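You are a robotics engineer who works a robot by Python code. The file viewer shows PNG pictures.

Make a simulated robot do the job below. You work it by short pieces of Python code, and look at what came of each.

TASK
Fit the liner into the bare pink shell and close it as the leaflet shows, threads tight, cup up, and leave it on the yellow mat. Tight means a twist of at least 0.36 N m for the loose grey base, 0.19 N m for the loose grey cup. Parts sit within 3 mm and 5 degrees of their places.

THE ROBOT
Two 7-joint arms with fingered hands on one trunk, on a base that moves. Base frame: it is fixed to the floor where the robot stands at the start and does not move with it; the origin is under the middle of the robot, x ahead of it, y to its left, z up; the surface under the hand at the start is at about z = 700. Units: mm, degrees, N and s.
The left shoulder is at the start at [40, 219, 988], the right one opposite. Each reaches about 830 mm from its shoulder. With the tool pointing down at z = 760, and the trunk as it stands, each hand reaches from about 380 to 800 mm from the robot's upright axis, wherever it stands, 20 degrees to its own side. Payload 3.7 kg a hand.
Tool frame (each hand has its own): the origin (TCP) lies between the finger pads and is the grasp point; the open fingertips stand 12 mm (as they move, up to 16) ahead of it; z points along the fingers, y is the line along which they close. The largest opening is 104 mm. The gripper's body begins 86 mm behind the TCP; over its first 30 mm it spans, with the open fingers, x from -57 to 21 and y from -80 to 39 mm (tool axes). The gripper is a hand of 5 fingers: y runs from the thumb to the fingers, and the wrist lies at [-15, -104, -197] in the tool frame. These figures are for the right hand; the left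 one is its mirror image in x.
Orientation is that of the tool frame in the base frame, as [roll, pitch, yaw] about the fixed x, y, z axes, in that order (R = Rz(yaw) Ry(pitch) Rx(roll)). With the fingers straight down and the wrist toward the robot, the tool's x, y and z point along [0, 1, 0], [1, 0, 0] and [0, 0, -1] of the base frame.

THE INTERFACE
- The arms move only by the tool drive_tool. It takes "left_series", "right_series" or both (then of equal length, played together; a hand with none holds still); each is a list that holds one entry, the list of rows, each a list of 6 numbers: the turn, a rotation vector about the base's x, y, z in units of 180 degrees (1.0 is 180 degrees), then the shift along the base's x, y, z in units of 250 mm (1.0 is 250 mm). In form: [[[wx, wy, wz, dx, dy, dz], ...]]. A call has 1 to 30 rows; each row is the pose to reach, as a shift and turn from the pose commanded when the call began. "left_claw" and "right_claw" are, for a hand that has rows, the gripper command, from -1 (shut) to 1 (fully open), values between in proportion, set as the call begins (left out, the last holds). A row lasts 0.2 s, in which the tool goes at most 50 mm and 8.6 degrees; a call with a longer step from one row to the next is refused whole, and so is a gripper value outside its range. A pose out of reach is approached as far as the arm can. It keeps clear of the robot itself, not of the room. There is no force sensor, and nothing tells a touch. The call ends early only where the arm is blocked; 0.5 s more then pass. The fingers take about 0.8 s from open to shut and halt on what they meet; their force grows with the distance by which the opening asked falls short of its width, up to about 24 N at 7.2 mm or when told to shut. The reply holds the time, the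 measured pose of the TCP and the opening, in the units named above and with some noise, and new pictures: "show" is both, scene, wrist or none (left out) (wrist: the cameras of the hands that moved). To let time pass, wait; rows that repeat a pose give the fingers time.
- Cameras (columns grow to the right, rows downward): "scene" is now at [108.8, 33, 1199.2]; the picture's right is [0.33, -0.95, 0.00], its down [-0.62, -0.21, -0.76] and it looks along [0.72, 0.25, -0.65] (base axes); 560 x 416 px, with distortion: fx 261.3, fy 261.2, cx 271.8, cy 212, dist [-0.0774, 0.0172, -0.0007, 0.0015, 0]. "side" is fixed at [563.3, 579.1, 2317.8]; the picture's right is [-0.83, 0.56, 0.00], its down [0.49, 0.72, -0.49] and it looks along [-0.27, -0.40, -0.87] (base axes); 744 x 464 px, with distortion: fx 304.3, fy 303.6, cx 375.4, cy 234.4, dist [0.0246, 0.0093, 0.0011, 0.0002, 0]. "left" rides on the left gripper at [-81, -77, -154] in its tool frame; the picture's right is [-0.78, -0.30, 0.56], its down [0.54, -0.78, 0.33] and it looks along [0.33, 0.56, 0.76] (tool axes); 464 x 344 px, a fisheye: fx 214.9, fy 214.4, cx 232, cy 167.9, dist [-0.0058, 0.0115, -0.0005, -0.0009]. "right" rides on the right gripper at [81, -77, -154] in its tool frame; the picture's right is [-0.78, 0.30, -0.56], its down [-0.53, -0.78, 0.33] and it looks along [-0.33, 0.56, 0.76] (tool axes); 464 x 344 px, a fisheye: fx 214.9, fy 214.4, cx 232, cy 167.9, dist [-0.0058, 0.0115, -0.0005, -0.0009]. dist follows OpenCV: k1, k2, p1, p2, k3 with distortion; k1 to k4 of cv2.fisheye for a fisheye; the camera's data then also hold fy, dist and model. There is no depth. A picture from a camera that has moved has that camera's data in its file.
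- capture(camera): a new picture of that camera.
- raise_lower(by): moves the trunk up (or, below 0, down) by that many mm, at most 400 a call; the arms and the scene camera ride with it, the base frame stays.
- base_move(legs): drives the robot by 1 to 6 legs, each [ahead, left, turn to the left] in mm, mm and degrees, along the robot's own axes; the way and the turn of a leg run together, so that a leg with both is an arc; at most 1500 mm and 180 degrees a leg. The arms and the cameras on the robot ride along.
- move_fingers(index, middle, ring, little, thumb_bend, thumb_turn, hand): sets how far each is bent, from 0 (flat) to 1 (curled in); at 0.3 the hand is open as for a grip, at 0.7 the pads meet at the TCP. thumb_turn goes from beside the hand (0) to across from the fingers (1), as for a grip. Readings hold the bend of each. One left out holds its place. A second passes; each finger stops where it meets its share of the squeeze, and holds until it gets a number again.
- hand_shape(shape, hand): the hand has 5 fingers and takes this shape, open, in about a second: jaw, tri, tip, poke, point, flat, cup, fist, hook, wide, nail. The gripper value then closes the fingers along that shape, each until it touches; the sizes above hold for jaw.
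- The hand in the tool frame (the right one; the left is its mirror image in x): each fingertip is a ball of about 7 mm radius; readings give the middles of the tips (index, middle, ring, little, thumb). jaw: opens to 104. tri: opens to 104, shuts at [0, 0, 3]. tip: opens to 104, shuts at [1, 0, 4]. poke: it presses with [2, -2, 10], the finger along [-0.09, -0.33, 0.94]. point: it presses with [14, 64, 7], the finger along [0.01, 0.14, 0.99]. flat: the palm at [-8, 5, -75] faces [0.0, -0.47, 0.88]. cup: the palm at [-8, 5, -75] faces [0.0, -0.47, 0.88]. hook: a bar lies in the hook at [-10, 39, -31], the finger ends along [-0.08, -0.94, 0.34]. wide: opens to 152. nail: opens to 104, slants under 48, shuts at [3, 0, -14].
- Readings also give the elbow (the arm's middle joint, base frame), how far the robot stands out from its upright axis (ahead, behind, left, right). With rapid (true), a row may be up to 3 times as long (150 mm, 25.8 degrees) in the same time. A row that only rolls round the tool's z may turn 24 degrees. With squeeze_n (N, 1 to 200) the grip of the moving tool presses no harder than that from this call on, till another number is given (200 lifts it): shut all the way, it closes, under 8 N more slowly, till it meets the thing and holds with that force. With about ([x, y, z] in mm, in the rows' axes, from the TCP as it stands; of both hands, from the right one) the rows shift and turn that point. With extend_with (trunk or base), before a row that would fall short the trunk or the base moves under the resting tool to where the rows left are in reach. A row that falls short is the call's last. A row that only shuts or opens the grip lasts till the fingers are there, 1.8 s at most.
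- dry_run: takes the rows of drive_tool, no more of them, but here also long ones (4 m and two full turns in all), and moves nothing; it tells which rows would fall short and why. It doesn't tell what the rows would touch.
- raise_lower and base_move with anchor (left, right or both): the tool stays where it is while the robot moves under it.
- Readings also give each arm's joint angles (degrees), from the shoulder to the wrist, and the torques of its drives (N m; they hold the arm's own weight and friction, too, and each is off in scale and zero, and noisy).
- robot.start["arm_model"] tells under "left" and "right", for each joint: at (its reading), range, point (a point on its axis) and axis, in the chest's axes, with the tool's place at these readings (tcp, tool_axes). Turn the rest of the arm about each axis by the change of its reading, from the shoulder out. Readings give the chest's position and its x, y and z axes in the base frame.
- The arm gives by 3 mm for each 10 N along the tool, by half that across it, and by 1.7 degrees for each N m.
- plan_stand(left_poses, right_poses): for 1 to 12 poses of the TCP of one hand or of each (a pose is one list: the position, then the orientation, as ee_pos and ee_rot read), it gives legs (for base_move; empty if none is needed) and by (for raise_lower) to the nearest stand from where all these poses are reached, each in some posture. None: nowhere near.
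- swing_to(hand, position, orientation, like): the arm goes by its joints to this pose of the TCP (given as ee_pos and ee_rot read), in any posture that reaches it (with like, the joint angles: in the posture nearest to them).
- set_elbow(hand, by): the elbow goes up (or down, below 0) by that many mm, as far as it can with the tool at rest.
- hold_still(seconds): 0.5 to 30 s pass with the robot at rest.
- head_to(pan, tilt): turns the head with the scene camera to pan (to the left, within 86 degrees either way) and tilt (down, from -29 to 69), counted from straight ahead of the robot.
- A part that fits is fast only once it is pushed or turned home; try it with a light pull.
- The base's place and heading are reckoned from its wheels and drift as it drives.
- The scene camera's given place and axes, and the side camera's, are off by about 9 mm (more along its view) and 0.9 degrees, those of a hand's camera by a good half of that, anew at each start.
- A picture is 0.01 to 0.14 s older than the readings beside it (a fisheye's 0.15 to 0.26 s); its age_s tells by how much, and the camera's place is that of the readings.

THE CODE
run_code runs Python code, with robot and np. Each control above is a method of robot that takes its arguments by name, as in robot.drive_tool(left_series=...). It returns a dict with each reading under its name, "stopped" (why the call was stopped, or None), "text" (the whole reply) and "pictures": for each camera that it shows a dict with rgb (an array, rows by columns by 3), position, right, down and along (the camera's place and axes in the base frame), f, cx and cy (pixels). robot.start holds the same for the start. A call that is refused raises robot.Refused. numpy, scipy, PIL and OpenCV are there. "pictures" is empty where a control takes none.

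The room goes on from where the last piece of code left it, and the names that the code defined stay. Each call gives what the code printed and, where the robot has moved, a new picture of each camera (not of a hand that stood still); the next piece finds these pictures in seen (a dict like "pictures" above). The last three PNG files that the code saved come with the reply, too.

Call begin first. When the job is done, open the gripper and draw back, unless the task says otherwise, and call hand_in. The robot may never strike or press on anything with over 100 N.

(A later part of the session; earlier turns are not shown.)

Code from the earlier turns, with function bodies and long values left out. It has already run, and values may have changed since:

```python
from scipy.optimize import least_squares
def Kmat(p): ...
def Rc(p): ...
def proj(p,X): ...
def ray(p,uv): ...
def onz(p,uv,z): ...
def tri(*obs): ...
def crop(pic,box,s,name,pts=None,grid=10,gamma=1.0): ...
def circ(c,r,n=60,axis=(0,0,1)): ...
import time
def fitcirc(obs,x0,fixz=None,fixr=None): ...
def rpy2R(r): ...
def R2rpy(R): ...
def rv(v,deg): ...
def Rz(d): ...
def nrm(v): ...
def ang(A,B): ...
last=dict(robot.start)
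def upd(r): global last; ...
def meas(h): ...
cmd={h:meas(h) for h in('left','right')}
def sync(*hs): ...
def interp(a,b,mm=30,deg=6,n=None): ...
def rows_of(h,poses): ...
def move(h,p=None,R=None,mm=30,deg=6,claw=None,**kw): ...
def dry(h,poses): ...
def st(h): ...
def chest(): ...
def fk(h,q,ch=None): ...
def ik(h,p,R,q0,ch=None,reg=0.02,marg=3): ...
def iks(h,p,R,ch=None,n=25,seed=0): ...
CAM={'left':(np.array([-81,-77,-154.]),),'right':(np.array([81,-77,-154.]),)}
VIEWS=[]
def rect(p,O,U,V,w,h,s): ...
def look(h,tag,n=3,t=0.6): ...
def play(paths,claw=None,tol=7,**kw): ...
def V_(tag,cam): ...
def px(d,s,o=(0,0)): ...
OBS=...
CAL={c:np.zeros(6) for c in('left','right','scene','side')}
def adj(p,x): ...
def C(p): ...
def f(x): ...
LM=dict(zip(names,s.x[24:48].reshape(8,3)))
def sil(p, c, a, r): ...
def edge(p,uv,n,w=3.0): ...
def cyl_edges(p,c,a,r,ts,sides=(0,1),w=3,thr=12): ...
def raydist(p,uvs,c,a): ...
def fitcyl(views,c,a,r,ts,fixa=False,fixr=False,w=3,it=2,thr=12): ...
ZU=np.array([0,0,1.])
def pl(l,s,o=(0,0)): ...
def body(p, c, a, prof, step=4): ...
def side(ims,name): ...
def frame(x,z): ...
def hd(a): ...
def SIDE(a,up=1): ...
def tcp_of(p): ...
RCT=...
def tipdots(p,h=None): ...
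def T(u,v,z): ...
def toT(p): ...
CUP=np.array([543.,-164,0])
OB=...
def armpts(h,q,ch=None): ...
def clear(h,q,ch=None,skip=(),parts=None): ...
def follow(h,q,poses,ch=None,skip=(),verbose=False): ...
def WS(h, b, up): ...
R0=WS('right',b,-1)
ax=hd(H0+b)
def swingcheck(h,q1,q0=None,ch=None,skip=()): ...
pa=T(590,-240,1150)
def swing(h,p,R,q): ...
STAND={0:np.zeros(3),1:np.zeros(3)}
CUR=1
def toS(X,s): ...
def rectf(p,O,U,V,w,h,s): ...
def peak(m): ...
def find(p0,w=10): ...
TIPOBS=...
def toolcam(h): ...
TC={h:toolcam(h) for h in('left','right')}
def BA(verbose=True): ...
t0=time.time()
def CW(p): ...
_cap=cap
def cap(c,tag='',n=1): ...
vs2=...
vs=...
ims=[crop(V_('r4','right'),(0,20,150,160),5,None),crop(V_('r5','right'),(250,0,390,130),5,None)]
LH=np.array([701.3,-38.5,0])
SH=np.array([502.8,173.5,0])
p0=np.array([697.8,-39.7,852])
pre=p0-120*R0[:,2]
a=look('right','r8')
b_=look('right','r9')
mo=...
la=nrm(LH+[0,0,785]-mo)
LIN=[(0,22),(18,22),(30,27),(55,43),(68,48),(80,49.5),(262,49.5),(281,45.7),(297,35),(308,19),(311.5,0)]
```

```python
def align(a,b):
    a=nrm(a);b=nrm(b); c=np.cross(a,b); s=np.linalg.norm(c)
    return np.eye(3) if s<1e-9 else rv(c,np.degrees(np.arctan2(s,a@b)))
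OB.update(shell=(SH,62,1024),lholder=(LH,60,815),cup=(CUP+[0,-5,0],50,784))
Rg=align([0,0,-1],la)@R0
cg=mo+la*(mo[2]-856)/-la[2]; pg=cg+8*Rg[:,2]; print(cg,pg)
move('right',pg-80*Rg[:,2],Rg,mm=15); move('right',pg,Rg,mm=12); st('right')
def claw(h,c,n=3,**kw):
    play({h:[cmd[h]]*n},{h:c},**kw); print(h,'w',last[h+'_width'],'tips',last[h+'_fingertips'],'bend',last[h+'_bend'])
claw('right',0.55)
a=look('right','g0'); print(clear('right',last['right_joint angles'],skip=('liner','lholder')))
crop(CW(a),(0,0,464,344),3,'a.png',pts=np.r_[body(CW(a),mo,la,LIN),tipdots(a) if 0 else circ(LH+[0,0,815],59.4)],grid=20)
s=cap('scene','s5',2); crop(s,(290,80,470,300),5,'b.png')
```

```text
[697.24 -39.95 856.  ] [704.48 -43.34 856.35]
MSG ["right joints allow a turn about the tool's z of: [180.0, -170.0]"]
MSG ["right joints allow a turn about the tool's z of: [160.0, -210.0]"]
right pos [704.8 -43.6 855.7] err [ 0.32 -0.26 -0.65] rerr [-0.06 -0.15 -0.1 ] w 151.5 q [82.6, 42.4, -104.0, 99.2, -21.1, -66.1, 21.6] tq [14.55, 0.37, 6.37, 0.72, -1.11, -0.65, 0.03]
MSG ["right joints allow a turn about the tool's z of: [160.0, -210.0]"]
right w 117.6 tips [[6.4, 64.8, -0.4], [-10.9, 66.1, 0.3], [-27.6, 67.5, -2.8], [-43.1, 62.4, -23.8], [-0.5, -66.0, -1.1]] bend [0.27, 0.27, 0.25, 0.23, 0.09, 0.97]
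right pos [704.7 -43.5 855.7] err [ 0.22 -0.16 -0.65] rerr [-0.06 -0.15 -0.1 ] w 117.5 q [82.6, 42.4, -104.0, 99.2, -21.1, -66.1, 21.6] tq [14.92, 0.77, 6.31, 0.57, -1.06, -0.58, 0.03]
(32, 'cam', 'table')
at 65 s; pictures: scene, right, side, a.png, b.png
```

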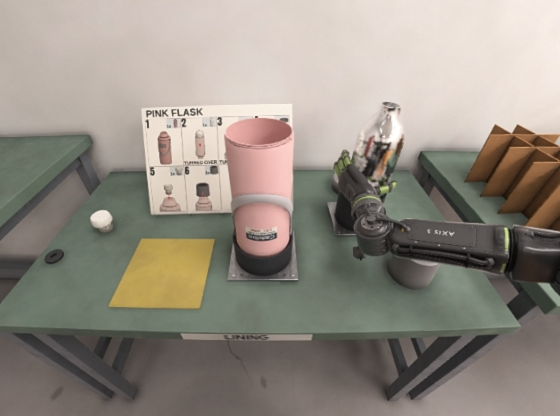

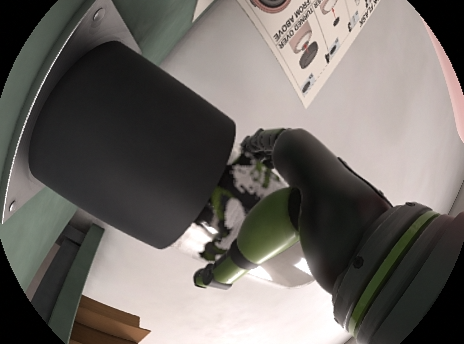

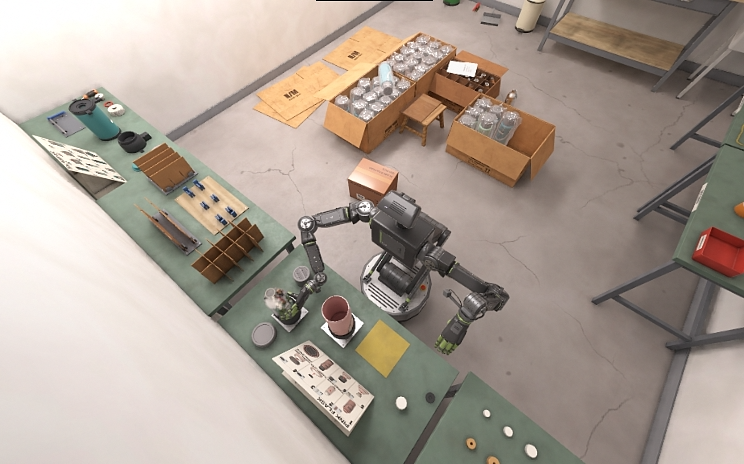

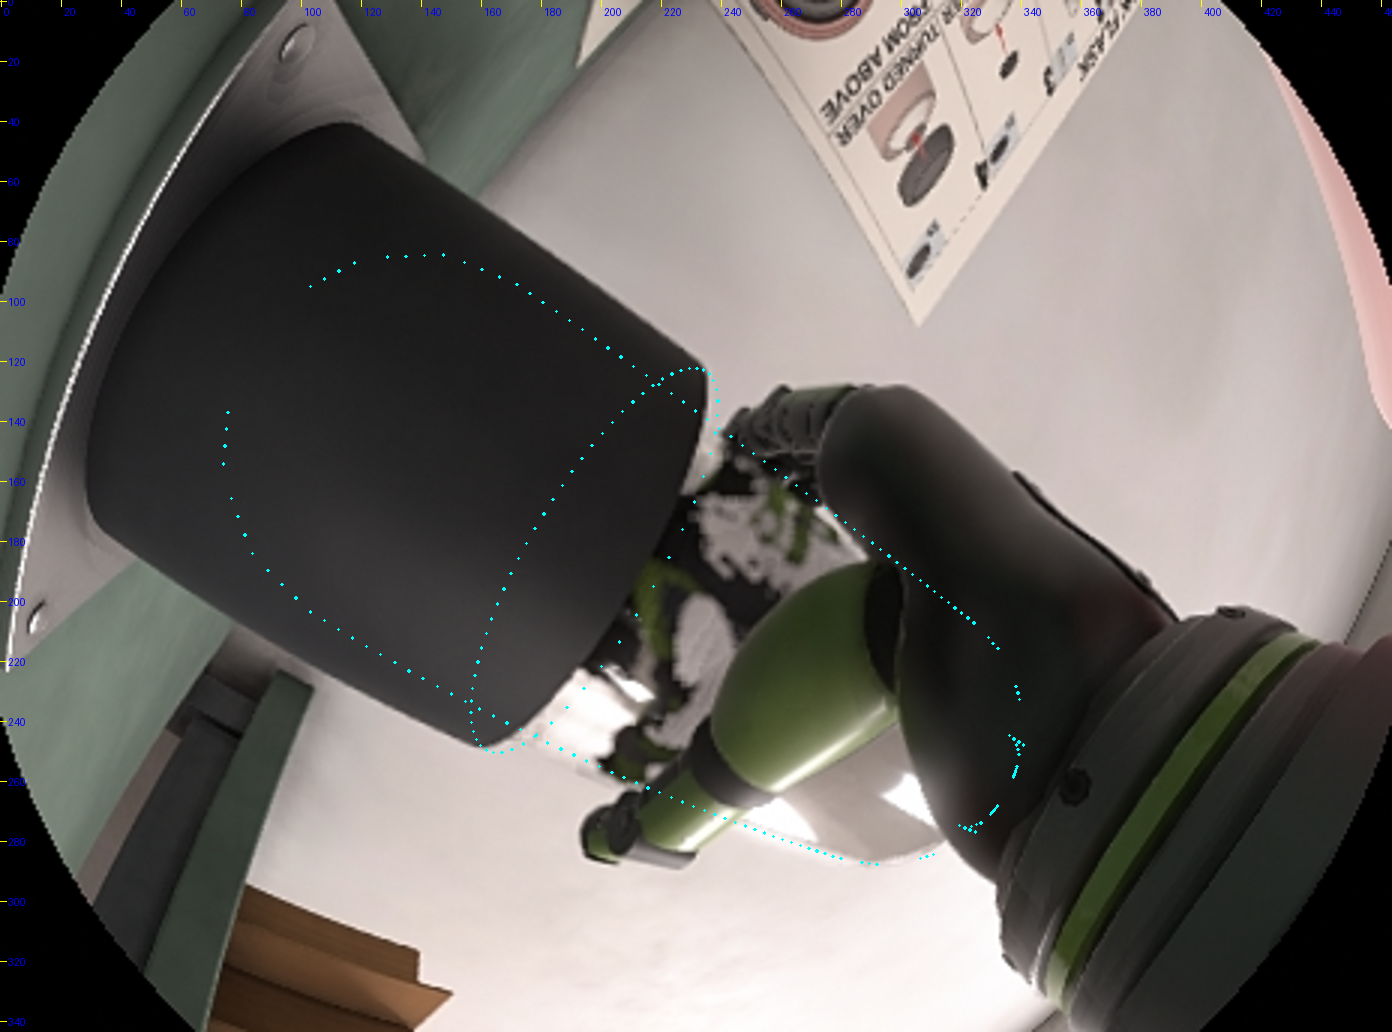

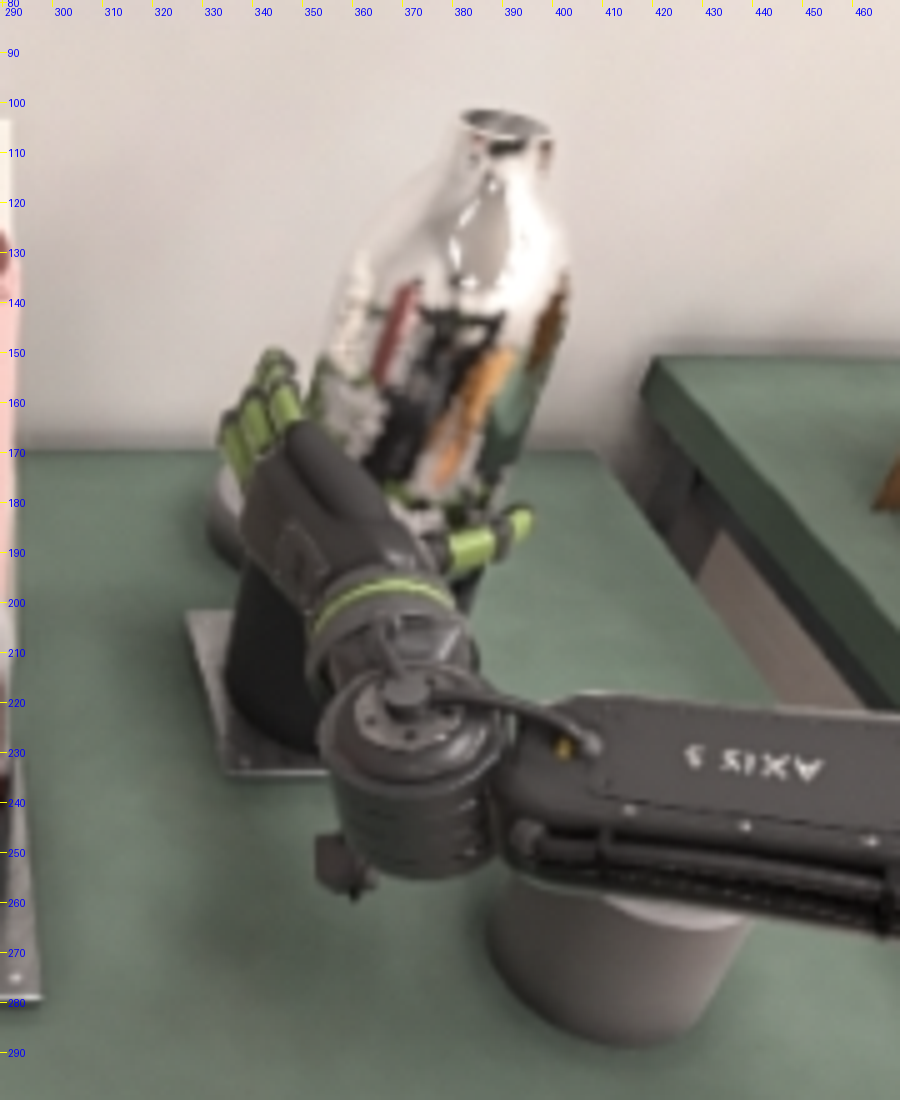

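```python
print(proj(CW(s),mo),last['chest position'])
import re
_print=print
def play(paths,claw=None,tol=7,**kw):
    n=max(len(v) for v in paths.values()); paths={h:list(v)+[v[-1]]*(n-len(v)) for h,v in paths.items()}
    for i in range(0,n,30):
        a={h+'_series':[rows_of(h,v[i:i+30])] for h,v in paths.items()}
        if claw and i==0: a.update({h+'_claw':float(c) for h,c in claw.items()})
        r=upd(robot.drive_tool(**a,**kw))
        extra=[l for l in r['text'].split('\n') if not any(l.startswith(k) for k in('time','left_','right_','trunk tr','robot x','stands','chest','head pan')) and 'allow a turn' not in l]
        if extra: print('MSG',extra)
        bad=bool(r.get('stopped'))
        for h,v in paths.items():
            cmd[h]=v[i:i+30][-1]; p,R=meas(h)
            if np.linalg.norm(p-cmd[h][0])>tol or ang(R,cmd[h][1])>4: print('OFF',h,p-cmd[h][0],ang(R,cmd[h][1])); bad=True
        if bad: sync(*paths.keys()); return False
    return True
claw('right',0.38,squeeze_n=20)
claw('right',-1,n=6,squeeze_n=20); st('right')
a=look('right','g1'); s=cap('scene','s6',2); print(proj(CW(s),mo))
crop(s,(290,80,470,300),5,'b.png'); crop(a,(150,100,360,320),5,'a.png')
```

```text
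[[386.91 107.05]] [-0.1, 0.8, 985.4]
right w 106.2 tips [[6.6, 59.6, 2.3], [-11.3, 59.3, 4.1], [-26.1, 57.0, 0.2], [-43.4, 55.2, -18.0], [0.5, -61.2, 1.3]] bend [0.3, 0.3, 0.32, 0.33, 0.34, 0.97]
right w 102.4 tips [[5.8, 59.1, 3.0], [-10.6, 54.7, 4.1], [-27.1, 55.0, 1.2], [-43.4, 59.1, -21.4], [0.4, -59.1, 1.9]] bend [0.31, 0.33, 0.33, 0.29, 0.3, 0.97]
right pos [703.8 -42.2 855.6] err [-0.68  1.14 -0.75] rerr [-0.03 -0.03 -0.1 ] w 102.4 q [82.6, 42.4, -103.9, 99.5, -20.9, -66.4, 21.4] tq [15.51, 1.62, 6.5, -0.33, -0.97, -0.62, -0.02]
right pos [703.8 -42.2 855.6] err [-0.68  1.14 -0.75] rerr [-0.03 -0.03 -0.2 ] w 102.4 q [82.6, 42.4, -103.9, 99.5, -20.8, -66.4, 21.4] tq [15.35, 1.48, 6.49, -0.52, -1.07, -0.64, -0.01]
[[386.89 107.18]]
at 69 s; pictures: scene, right, side, b.png, a.png
```

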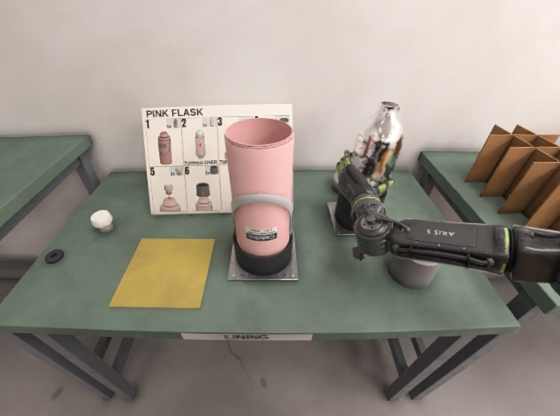

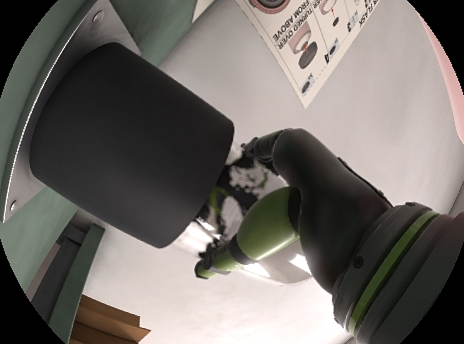

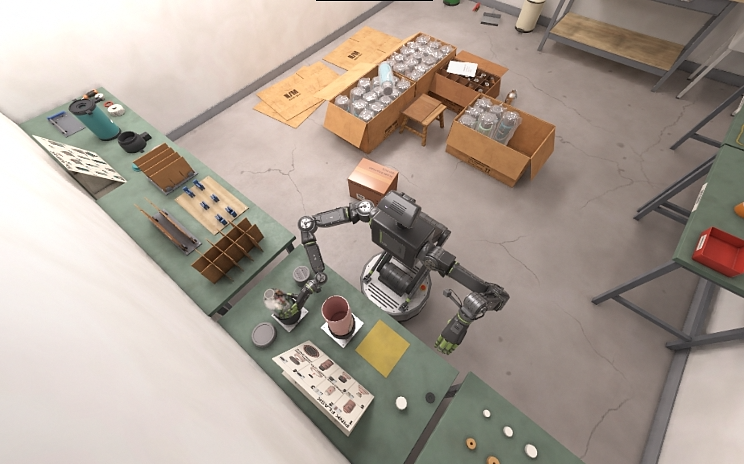

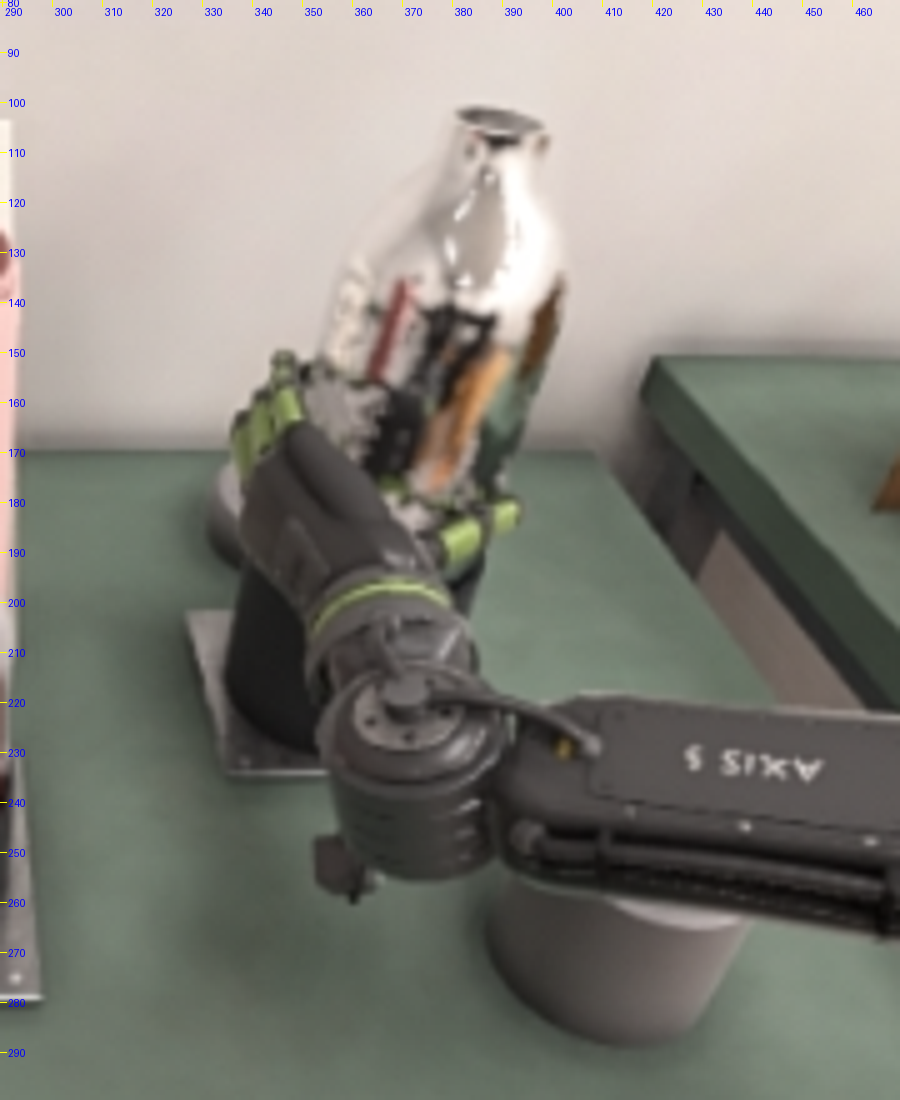

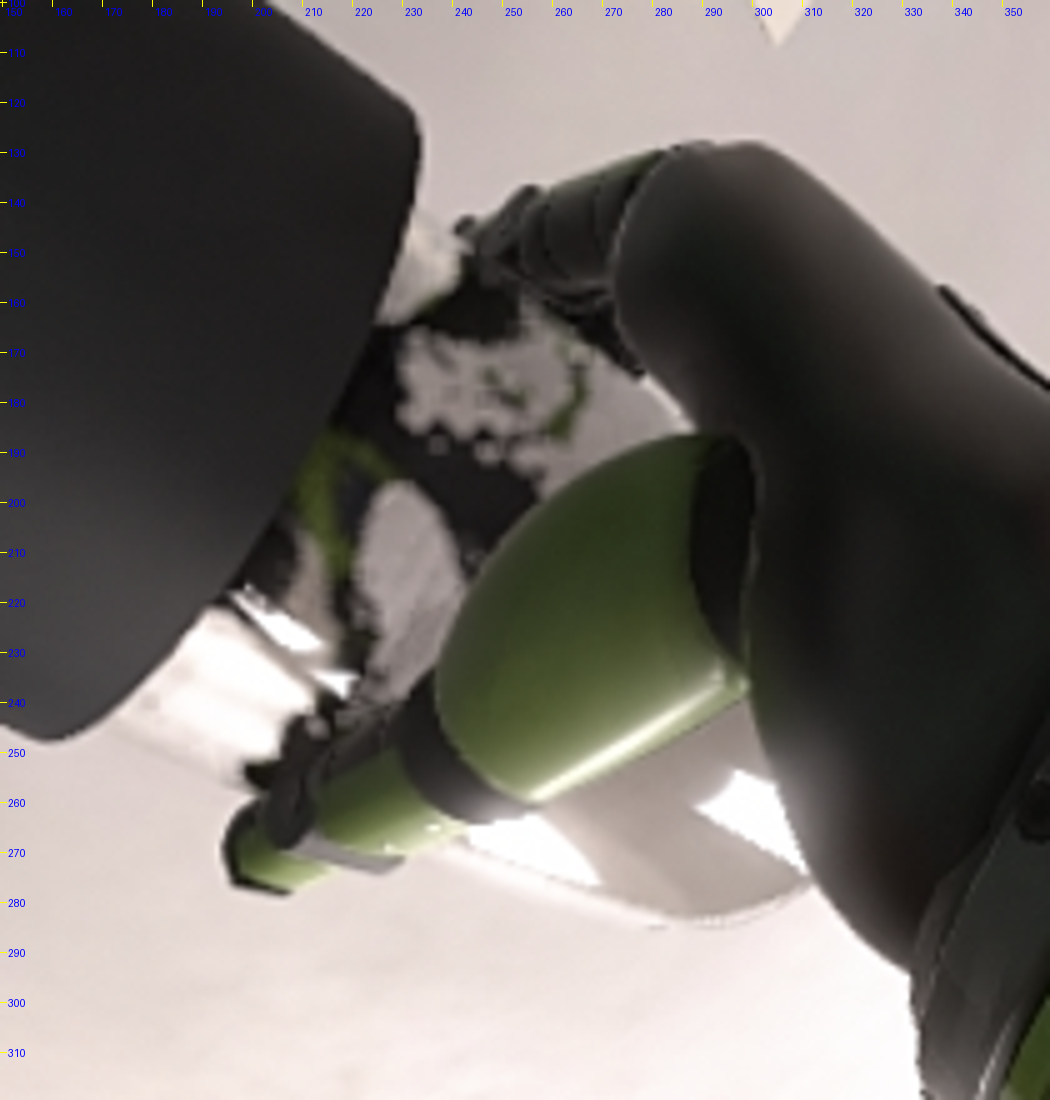

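```python
move('right',cmd['right'][0]+[0,0,20],mm=5); st('right'); s1=cap('scene','s7',2)
upd(robot.hold_still(seconds=4)); s2=cap('scene','s8',2); st('right'); print(last['right_fingertips'])
side([crop(x,(340,80,420,200),6,None) for x in(s,s1,s2)],'a.png')
print(proj(CW(s),[mo]),proj(CW(s1),[mo+[0,0,20]]))
```

```text
right pos [699.5 -40.6 874. ] err [-4.98  2.74 -2.35] rerr [-0.09 -0.05 -0.4 ] w 94.8 q [84.2, 42.9, -102.8, 101.4, -18.4, -67.0, 18.9] tq [18.66, 2.3, 8.73, -2.08, -2.01, -1.05, -0.21]
right pos [700.3 -40.8 873.4] err [-4.18  2.54 -2.95] rerr [-0.32  0.19 -0.41] w 93.9 q [84.2, 42.9, -102.9, 101.4, -18.3, -67.1, 18.6] tq [18.82, 1.96, 9.01, -1.98, -2.11, -0.69, -0.01]
[[6.0, 52.9, 4.1], [-10.8, 52.4, 5.4], [-26.9, 52.3, 2.0], [-43.4, 59.1, -21.4], [0.4, -54.9, 2.8]]
[[386.89 107.18]] [[389.58  97.28]]
at 74 s; pictures: scene, right, side, a.png
```

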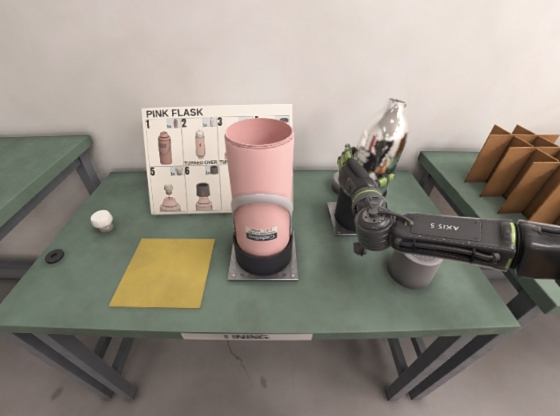

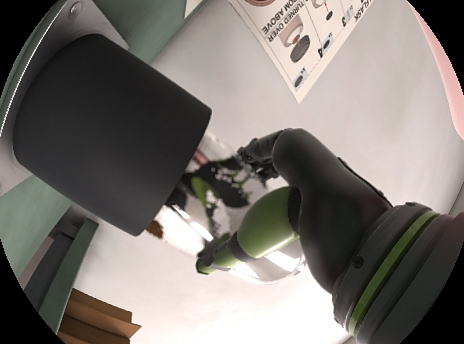

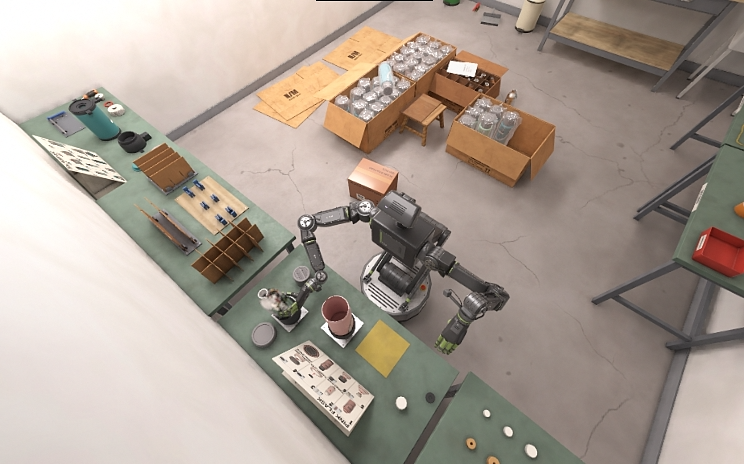

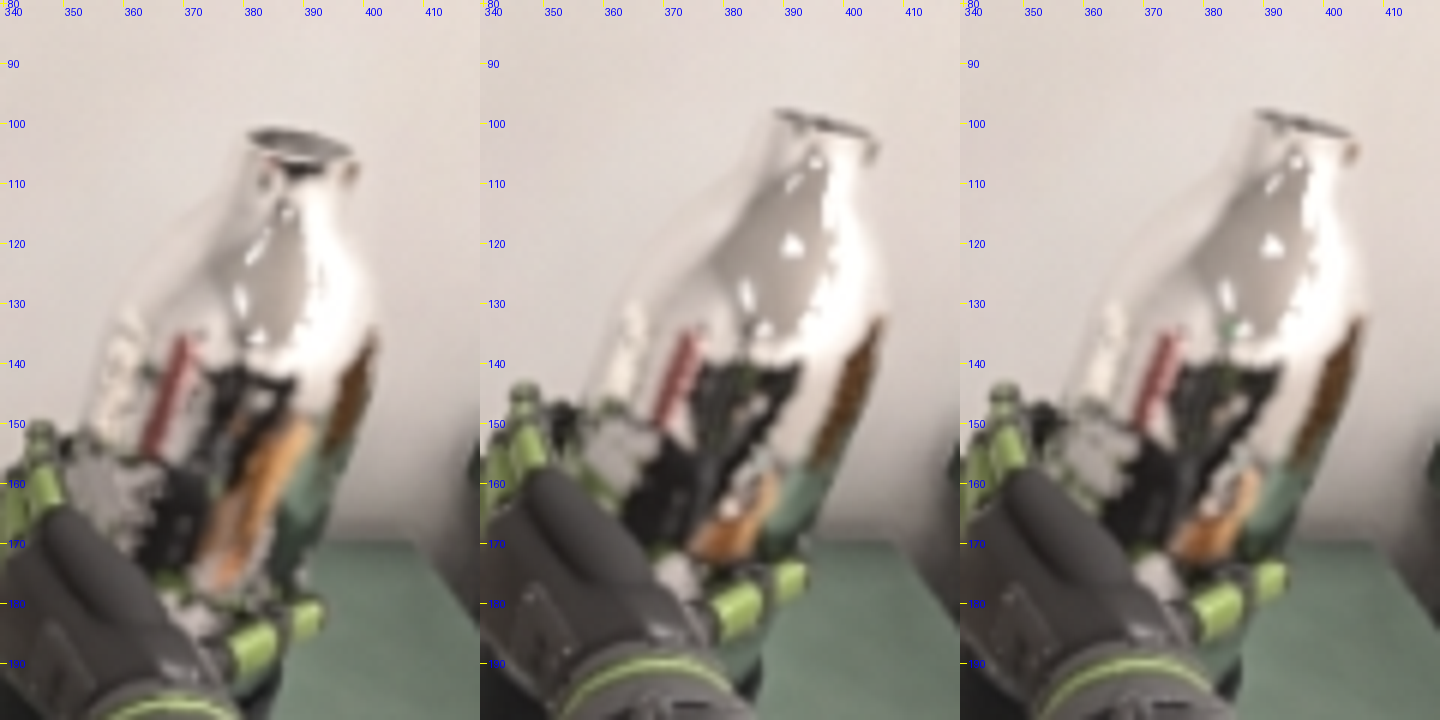

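```python
a0=cap('right','g2',3)
move('right',cmd['right'][0]-7*Rg[:,2],mm=3); st('right'); print(last['right_fingertips'])
a1=look('right','g3')
move('right',cmd['right'][0]-[0,0,18],mm=4); st('right'); print(last['right_fingertips'])
a2=look('right','g4'); s=cap('scene','s9',2)
ims=[]
for p in(a0,a1,a2):
    t,R=tcp_of(p); pts=np.concatenate([body(CW(p),t+R@[0,0,zz],R[:,0],[(-120,49),(40,49)],6) for zz in(4,)])
    ims.append(crop(CW(p),(150,110,330,310),3.5,None,pts=pts,grid=20))
side(ims,'a.png'); crop(s,(290,80,470,300),5,'b.png')
```

```text
right pos [698.8 -40.4 876. ] err [ 0.66 -0.02 -0.04] rerr [-0.4  -0.24 -0.21] w 94.5 q [84.3, 43.0, -102.7, 102.0, -18.2, -67.3, 18.3] tq [17.89, 0.43, 8.49, 1.01, -2.19, -0.47, 0.08]
[[6.0, 52.9, 4.1], [-10.8, 52.4, 5.4], [-26.9, 52.3, 2.0], [-43.4, 59.1, -21.4], [1.3, -54.1, 2.7]]
right pos [698.7 -40.4 876.1] err [ 0.56 -0.02  0.06] rerr [-0.36 -0.03 -0.11] w 94.7 q [84.3, 43.1, -102.7, 102.1, -18.3, -67.3, 18.4] tq [17.24, -0.48, 8.2, 0.88, -1.97, -0.4, 0.05]
OFF right [-1.24  1.28  6.86] 1.0387583079124723
right pos [696.9 -39.1 864.9] err [0. 0. 0.] rerr [0. 0. 0.] w 95.5 q [83.3, 42.2, -104.1, 100.7, -21.0, -67.8, 21.1] tq [9.39, 0.88, 2.95, 0.63, 0.61, 0.25, 0.31]
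[[3.3, 53.4, 4.0], [-12.1, 53.4, 5.5], [-27.4, 52.7, 2.0], [-43.4, 59.1, -21.4], [-3.9, -53.6, 3.4]]
right pos [696.9 -39.2 864.9] err [ 0.  -0.1  0. ] rerr [-0.14  0.06 -0.  ] w 95.0 q [83.3, 42.3, -104.1, 100.7, -20.9, -67.8, 21.0] tq [10.1, 0.72, 2.71, 0.62, 0.84, 0.38, 0.34]
at 78 s; pictures: scene, right, side, a.png, b.png
```

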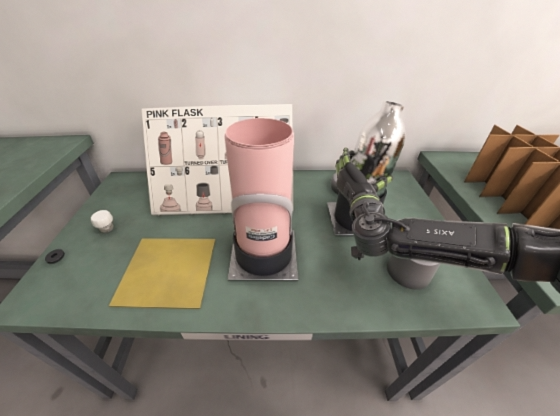

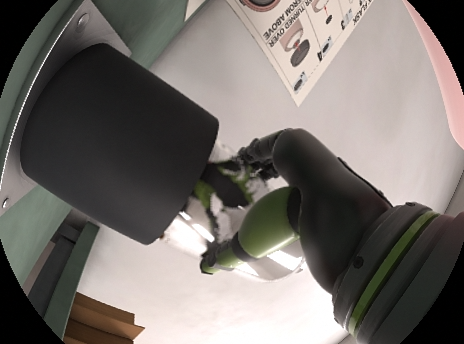

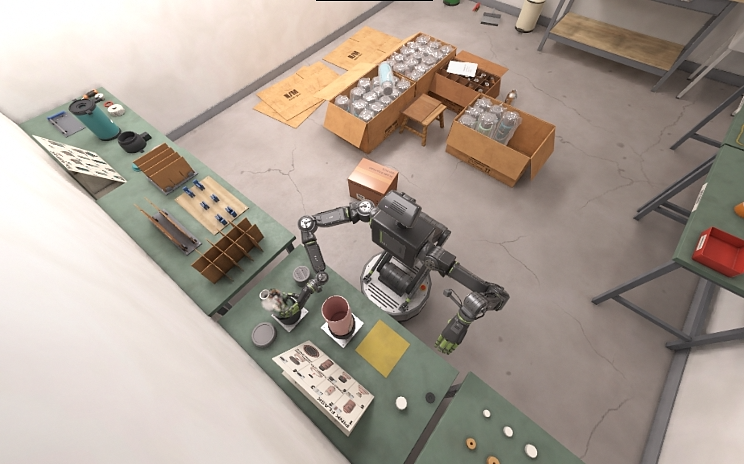

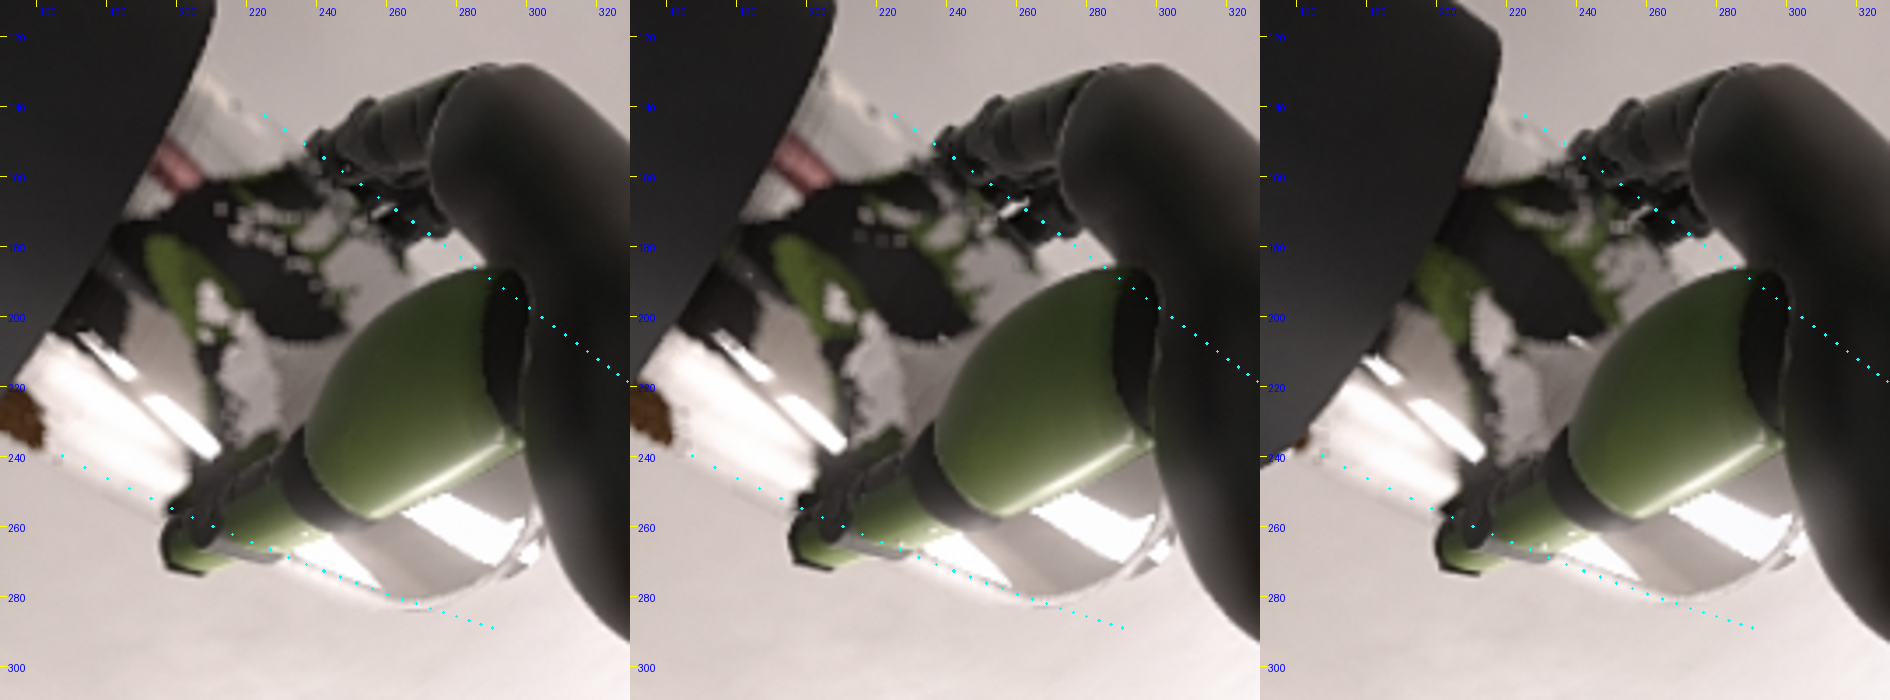

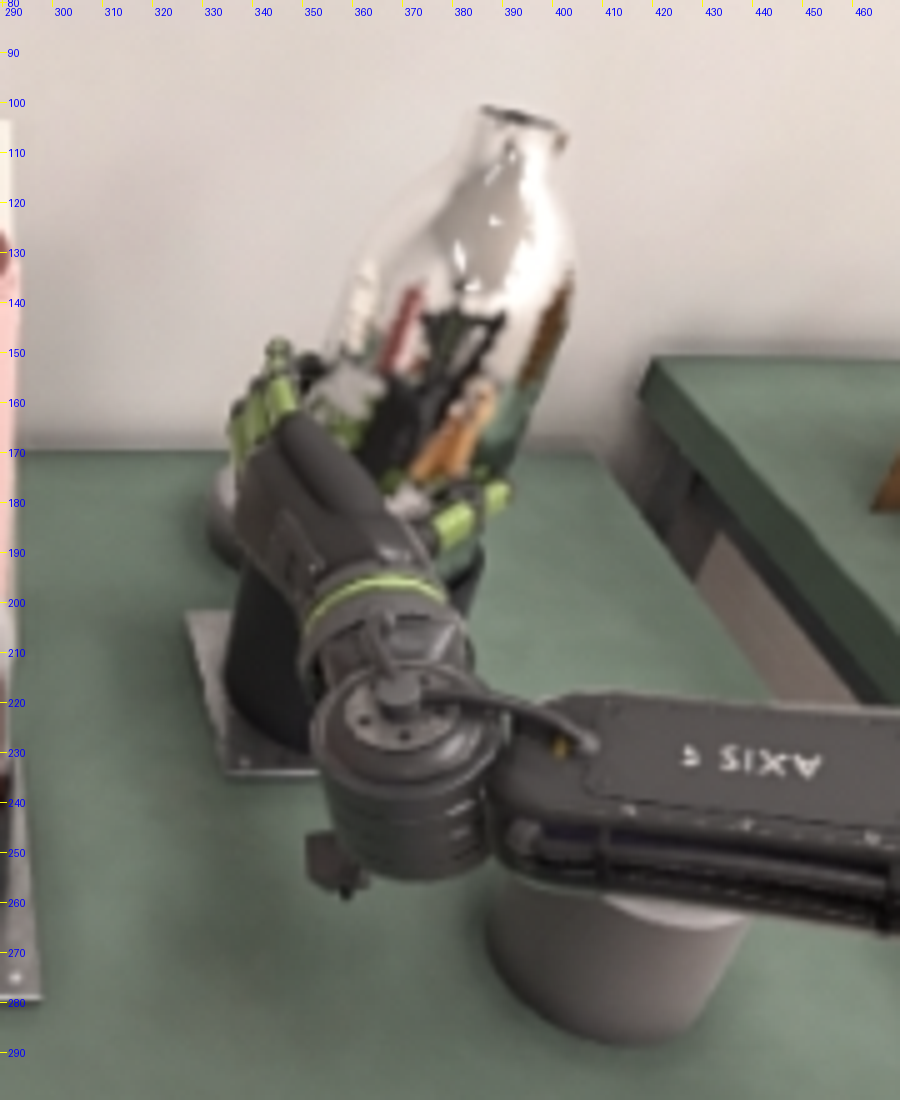

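```python
cmd['right']=(pg+[0,0,2]-7*Rg[:,2],Rg)
def play(paths,claw=None,tol=7,**kw):
    n=max(len(v) for v in paths.values()); paths={h:list(v)+[v[-1]]*(n-len(v)) for h,v in paths.items()}
    for i in range(0,n,30):
        a={h+'_series':[rows_of(h,v[i:i+30])] for h,v in paths.items()}
        if claw and i==0: a.update({h+'_claw':float(c) for h,c in claw.items()})
        r=upd(robot.drive_tool(**a,**kw))
        extra=[l for l in r['text'].split('\n') if not any(l.startswith(k) for k in('time','left_','right_','trunk tr','robot x','stands','chest','head pan')) and 'allow a turn' not in l]
        if extra: print('MSG',extra)
        bad=bool(r.get('stopped')); big=bad
        for h,v in paths.items():
            cmd[h]=v[i:i+30][-1]; p,R=meas(h); e=np.linalg.norm(p-cmd[h][0])
            if e>tol or ang(R,cmd[h][1])>4: print('OFF',h,p-cmd[h][0],ang(R,cmd[h][1])); bad=True; big|=e>14
        if big: print('synced'); sync(*paths.keys())
        if bad: return False
    return True
move('right',cmd['right'][0]+[0,0,6],mm=3); st('right')
claw('right',0.4,n=3); claw('right',0.6,n=4); upd(robot.hold_still(seconds=1.5)); st('right')
s=cap('scene','s10',3); d=cap('side','d10',3); a=cap('right','g5',3)
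side([crop(s,(360,85,420,145),10,None),crop(d,(255,275,305,325),12,None)],'a.png')
crop(a,(130,100,340,320),5,'b.png')
```

```text
right pos [697.  -39.8 866.9] err [-1.14  0.58  2.86] rerr [-0.29 -0.52 -0.01] w 94.9 q [83.8, 42.6, -104.0, 101.2, -20.0, -67.5, 20.2] tq [13.41, 1.38, 5.29, -0.31, -0.2, -0.27, 0.3]
right w 104.4 tips [[5.7, 60.0, 2.0], [-10.9, 59.4, 3.5], [-28.2, 59.4, -0.4], [-42.9, 56.6, -18.8], [-0.1, -60.0, 1.1]] bend [0.29, 0.3, 0.3, 0.31, 0.27, 0.97]
right w 118.1 tips [[6.5, 67.3, -0.5], [-11.5, 66.9, -1.3], [-28.1, 68.2, -5.3], [-43.2, 64.1, -23.7], [0.1, -68.1, -2.4]] bend [0.24, 0.26, 0.24, 0.2, 0.0, 0.98]
right pos [698.7 -41.8 861.8] err [ 0.56 -1.42 -2.24] rerr [-0.08 -0.05 -0.1 ] w 118.0 q [83.5, 42.6, -104.0, 101.1, -20.0, -67.4, 20.5] tq [14.88, 0.62, 6.29, 0.51, -1.09, -0.54, 0.02]
at 84 s; pictures: scene, right, side, a.png, b.png
```

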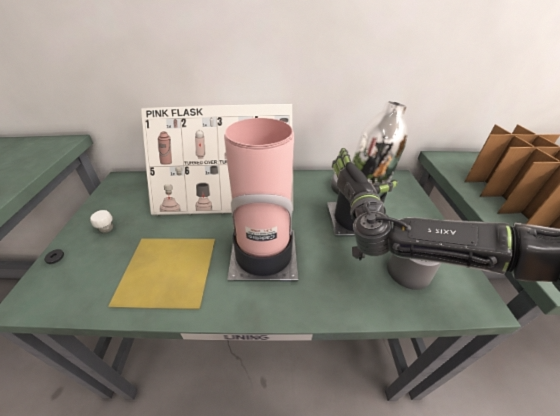

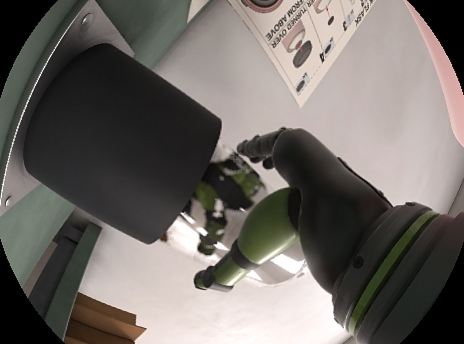

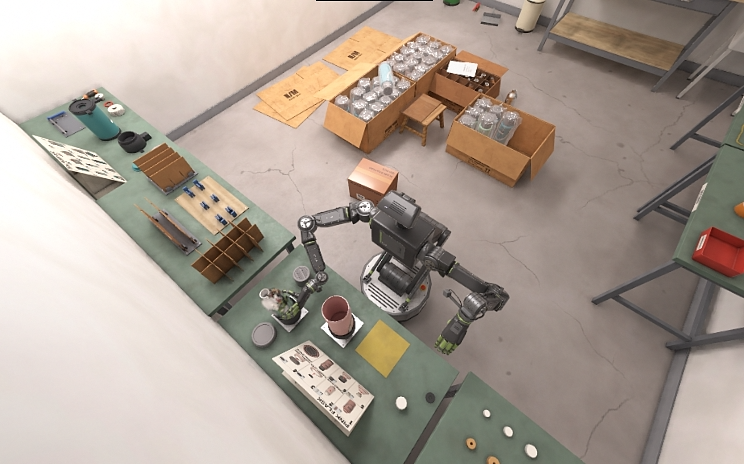

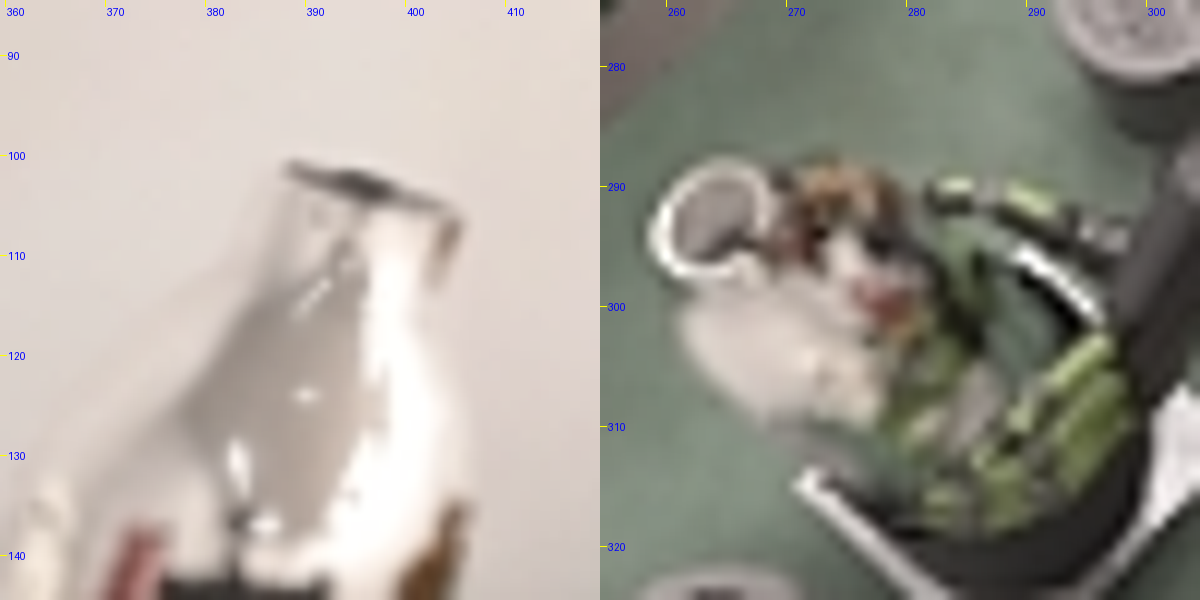

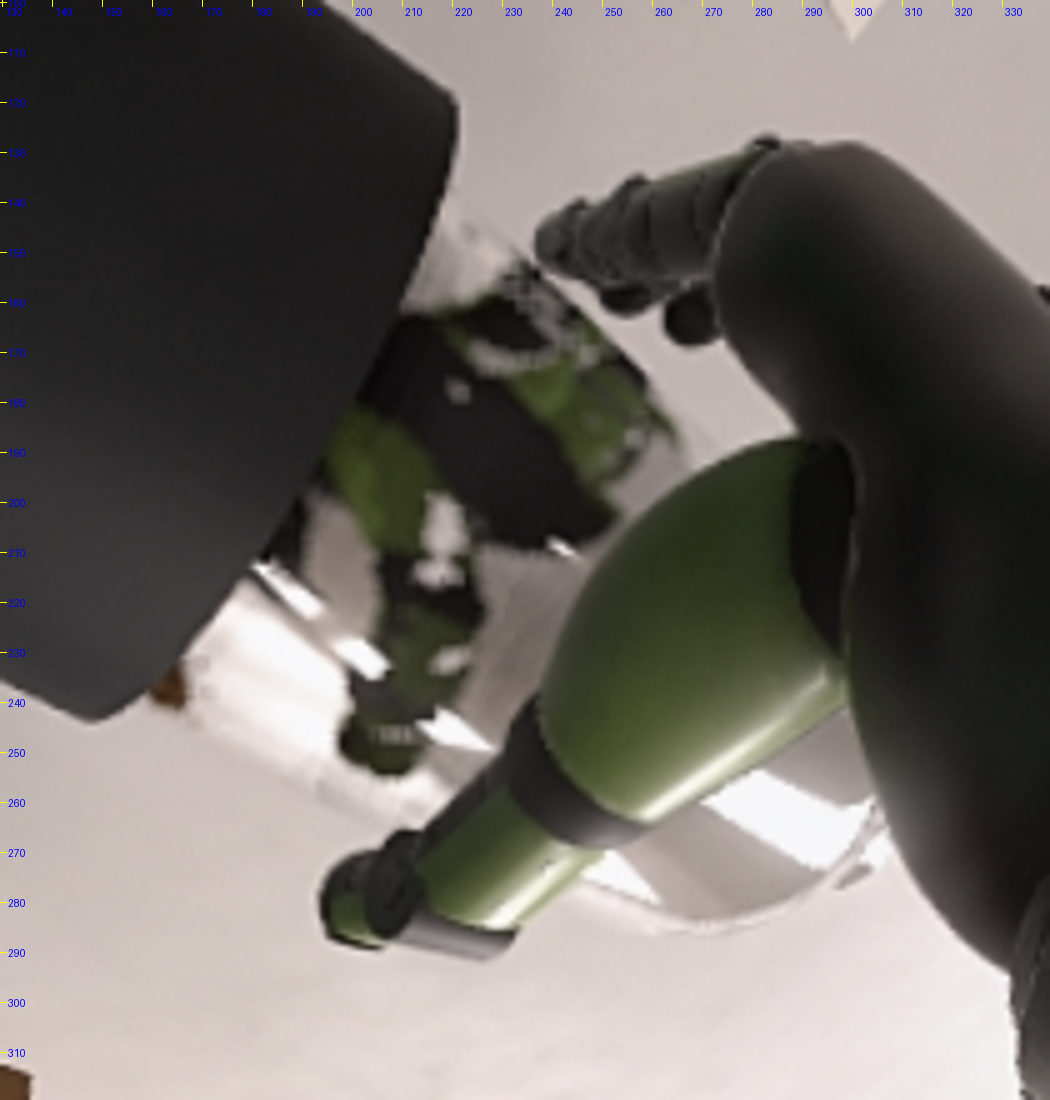

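```python
d0=V_('start','side'); o=OBS[-1][1]
for k in('TL','TR','BL','BR'): LM[k]=tri(*[(C(p),oo[k]) for p,oo in OBS[:-1] if k in oo])[0]
def fs(x):
    q=adj(d0,x); return np.r_[((proj(q,[LM[k] for k in o]+[toS(mo,-STAND[1])])-np.array(list(o.values())+[(274.3,291.6)]))/.3).ravel(),x/np.array([5,5,7,.6,.6,.6])]
s_=least_squares(fs,np.zeros(6)); CAL['side']=s_.x; print(s_.x,s_.fun[:18]*.3)
_CW=CW
def CW(p):
    if p['cam']=='side': p=dict(p); p['stand']=0
    return _CW(p)
mo2,e=tri((CW(s),(395,103)),(CW(d),(263.9,292.7))); print(mo2,e)
def fitliner(obs,mo,la,pts=()):
    # obs: (view, silhouette pixels); pts: (view, mouth centre pixel)
    def un(x): return mo+x[:3],nrm(la+np.array([x[3],x[4],0])/100)
    def f(x):
        m,a=un(x); o=[]
        for p,uv in obs: o+=list(raydist(p,uv,m,a)-49.3)
        for p,uv in pts: o+=list((proj(p,m)[0]-uv)*2)
        return np.r_[o,x*.01]
    r=least_squares(f,np.zeros(5)); return (*un(r.x),r.fun[:-5])
mo2,la2,res=fitliner([(CW(a),pl([(470,230),(650,385),(680,440),(200,725),(400,818),(600,910)],5,(130,100))),(CW(s),pl([(470,510)],10,(360,85)))],mo2,nrm(LH+[0,0,785]-mo2),[(CW(s),(395,103)),(CW(d),(263.9,292.7))])
print(mo2,la2,res, mo2+la2*(mo2[2]-785)/-la2[2],mo2+la2*(mo2[2]-860)/-la2[2])
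t,R=tcp_of(a); print('in hand',R.T@(mo2+la2*(mo2[2]-862)/-la2[2]-t),R.T@la2)
side([crop(CW(s),(330,85,420,215),6,None,pts=body(CW(s),mo2,la2,LIN)),crop(CW(a),(130,100,340,320),3.5,None,pts=body(CW(a),mo2,la2,LIN))],'a.png')
```

```text
[  1.32 -21.96  10.89  -0.58  -0.29  -0.44] [ 0.3  -0.12  0.8   0.62  0.28  0.83 -0.07  0.34 -0.22  0.34 -0.83 -0.43 -0.1   1.2   0.64 -2.4  -0.82 -0.08]
[ 724.6   -62.36 1023.32] [array([-0.1,  0. ]), array([-0., -0.])]
[ 725.52  -62.4  1023.11] [-0.09  0.09 -0.99] [ 0.48  1.51 -2.51  0.32 -0.53  1.14 -1.66 -0.21 -0.02 -0.4   0.19] [703.01 -40.77 785.  ] [710.1  -47.58 860.  ]
in hand [ 1.35 -1.31 14.01] [ 0.99  0.   -0.17]
at 84 s; pictures: a.png
```

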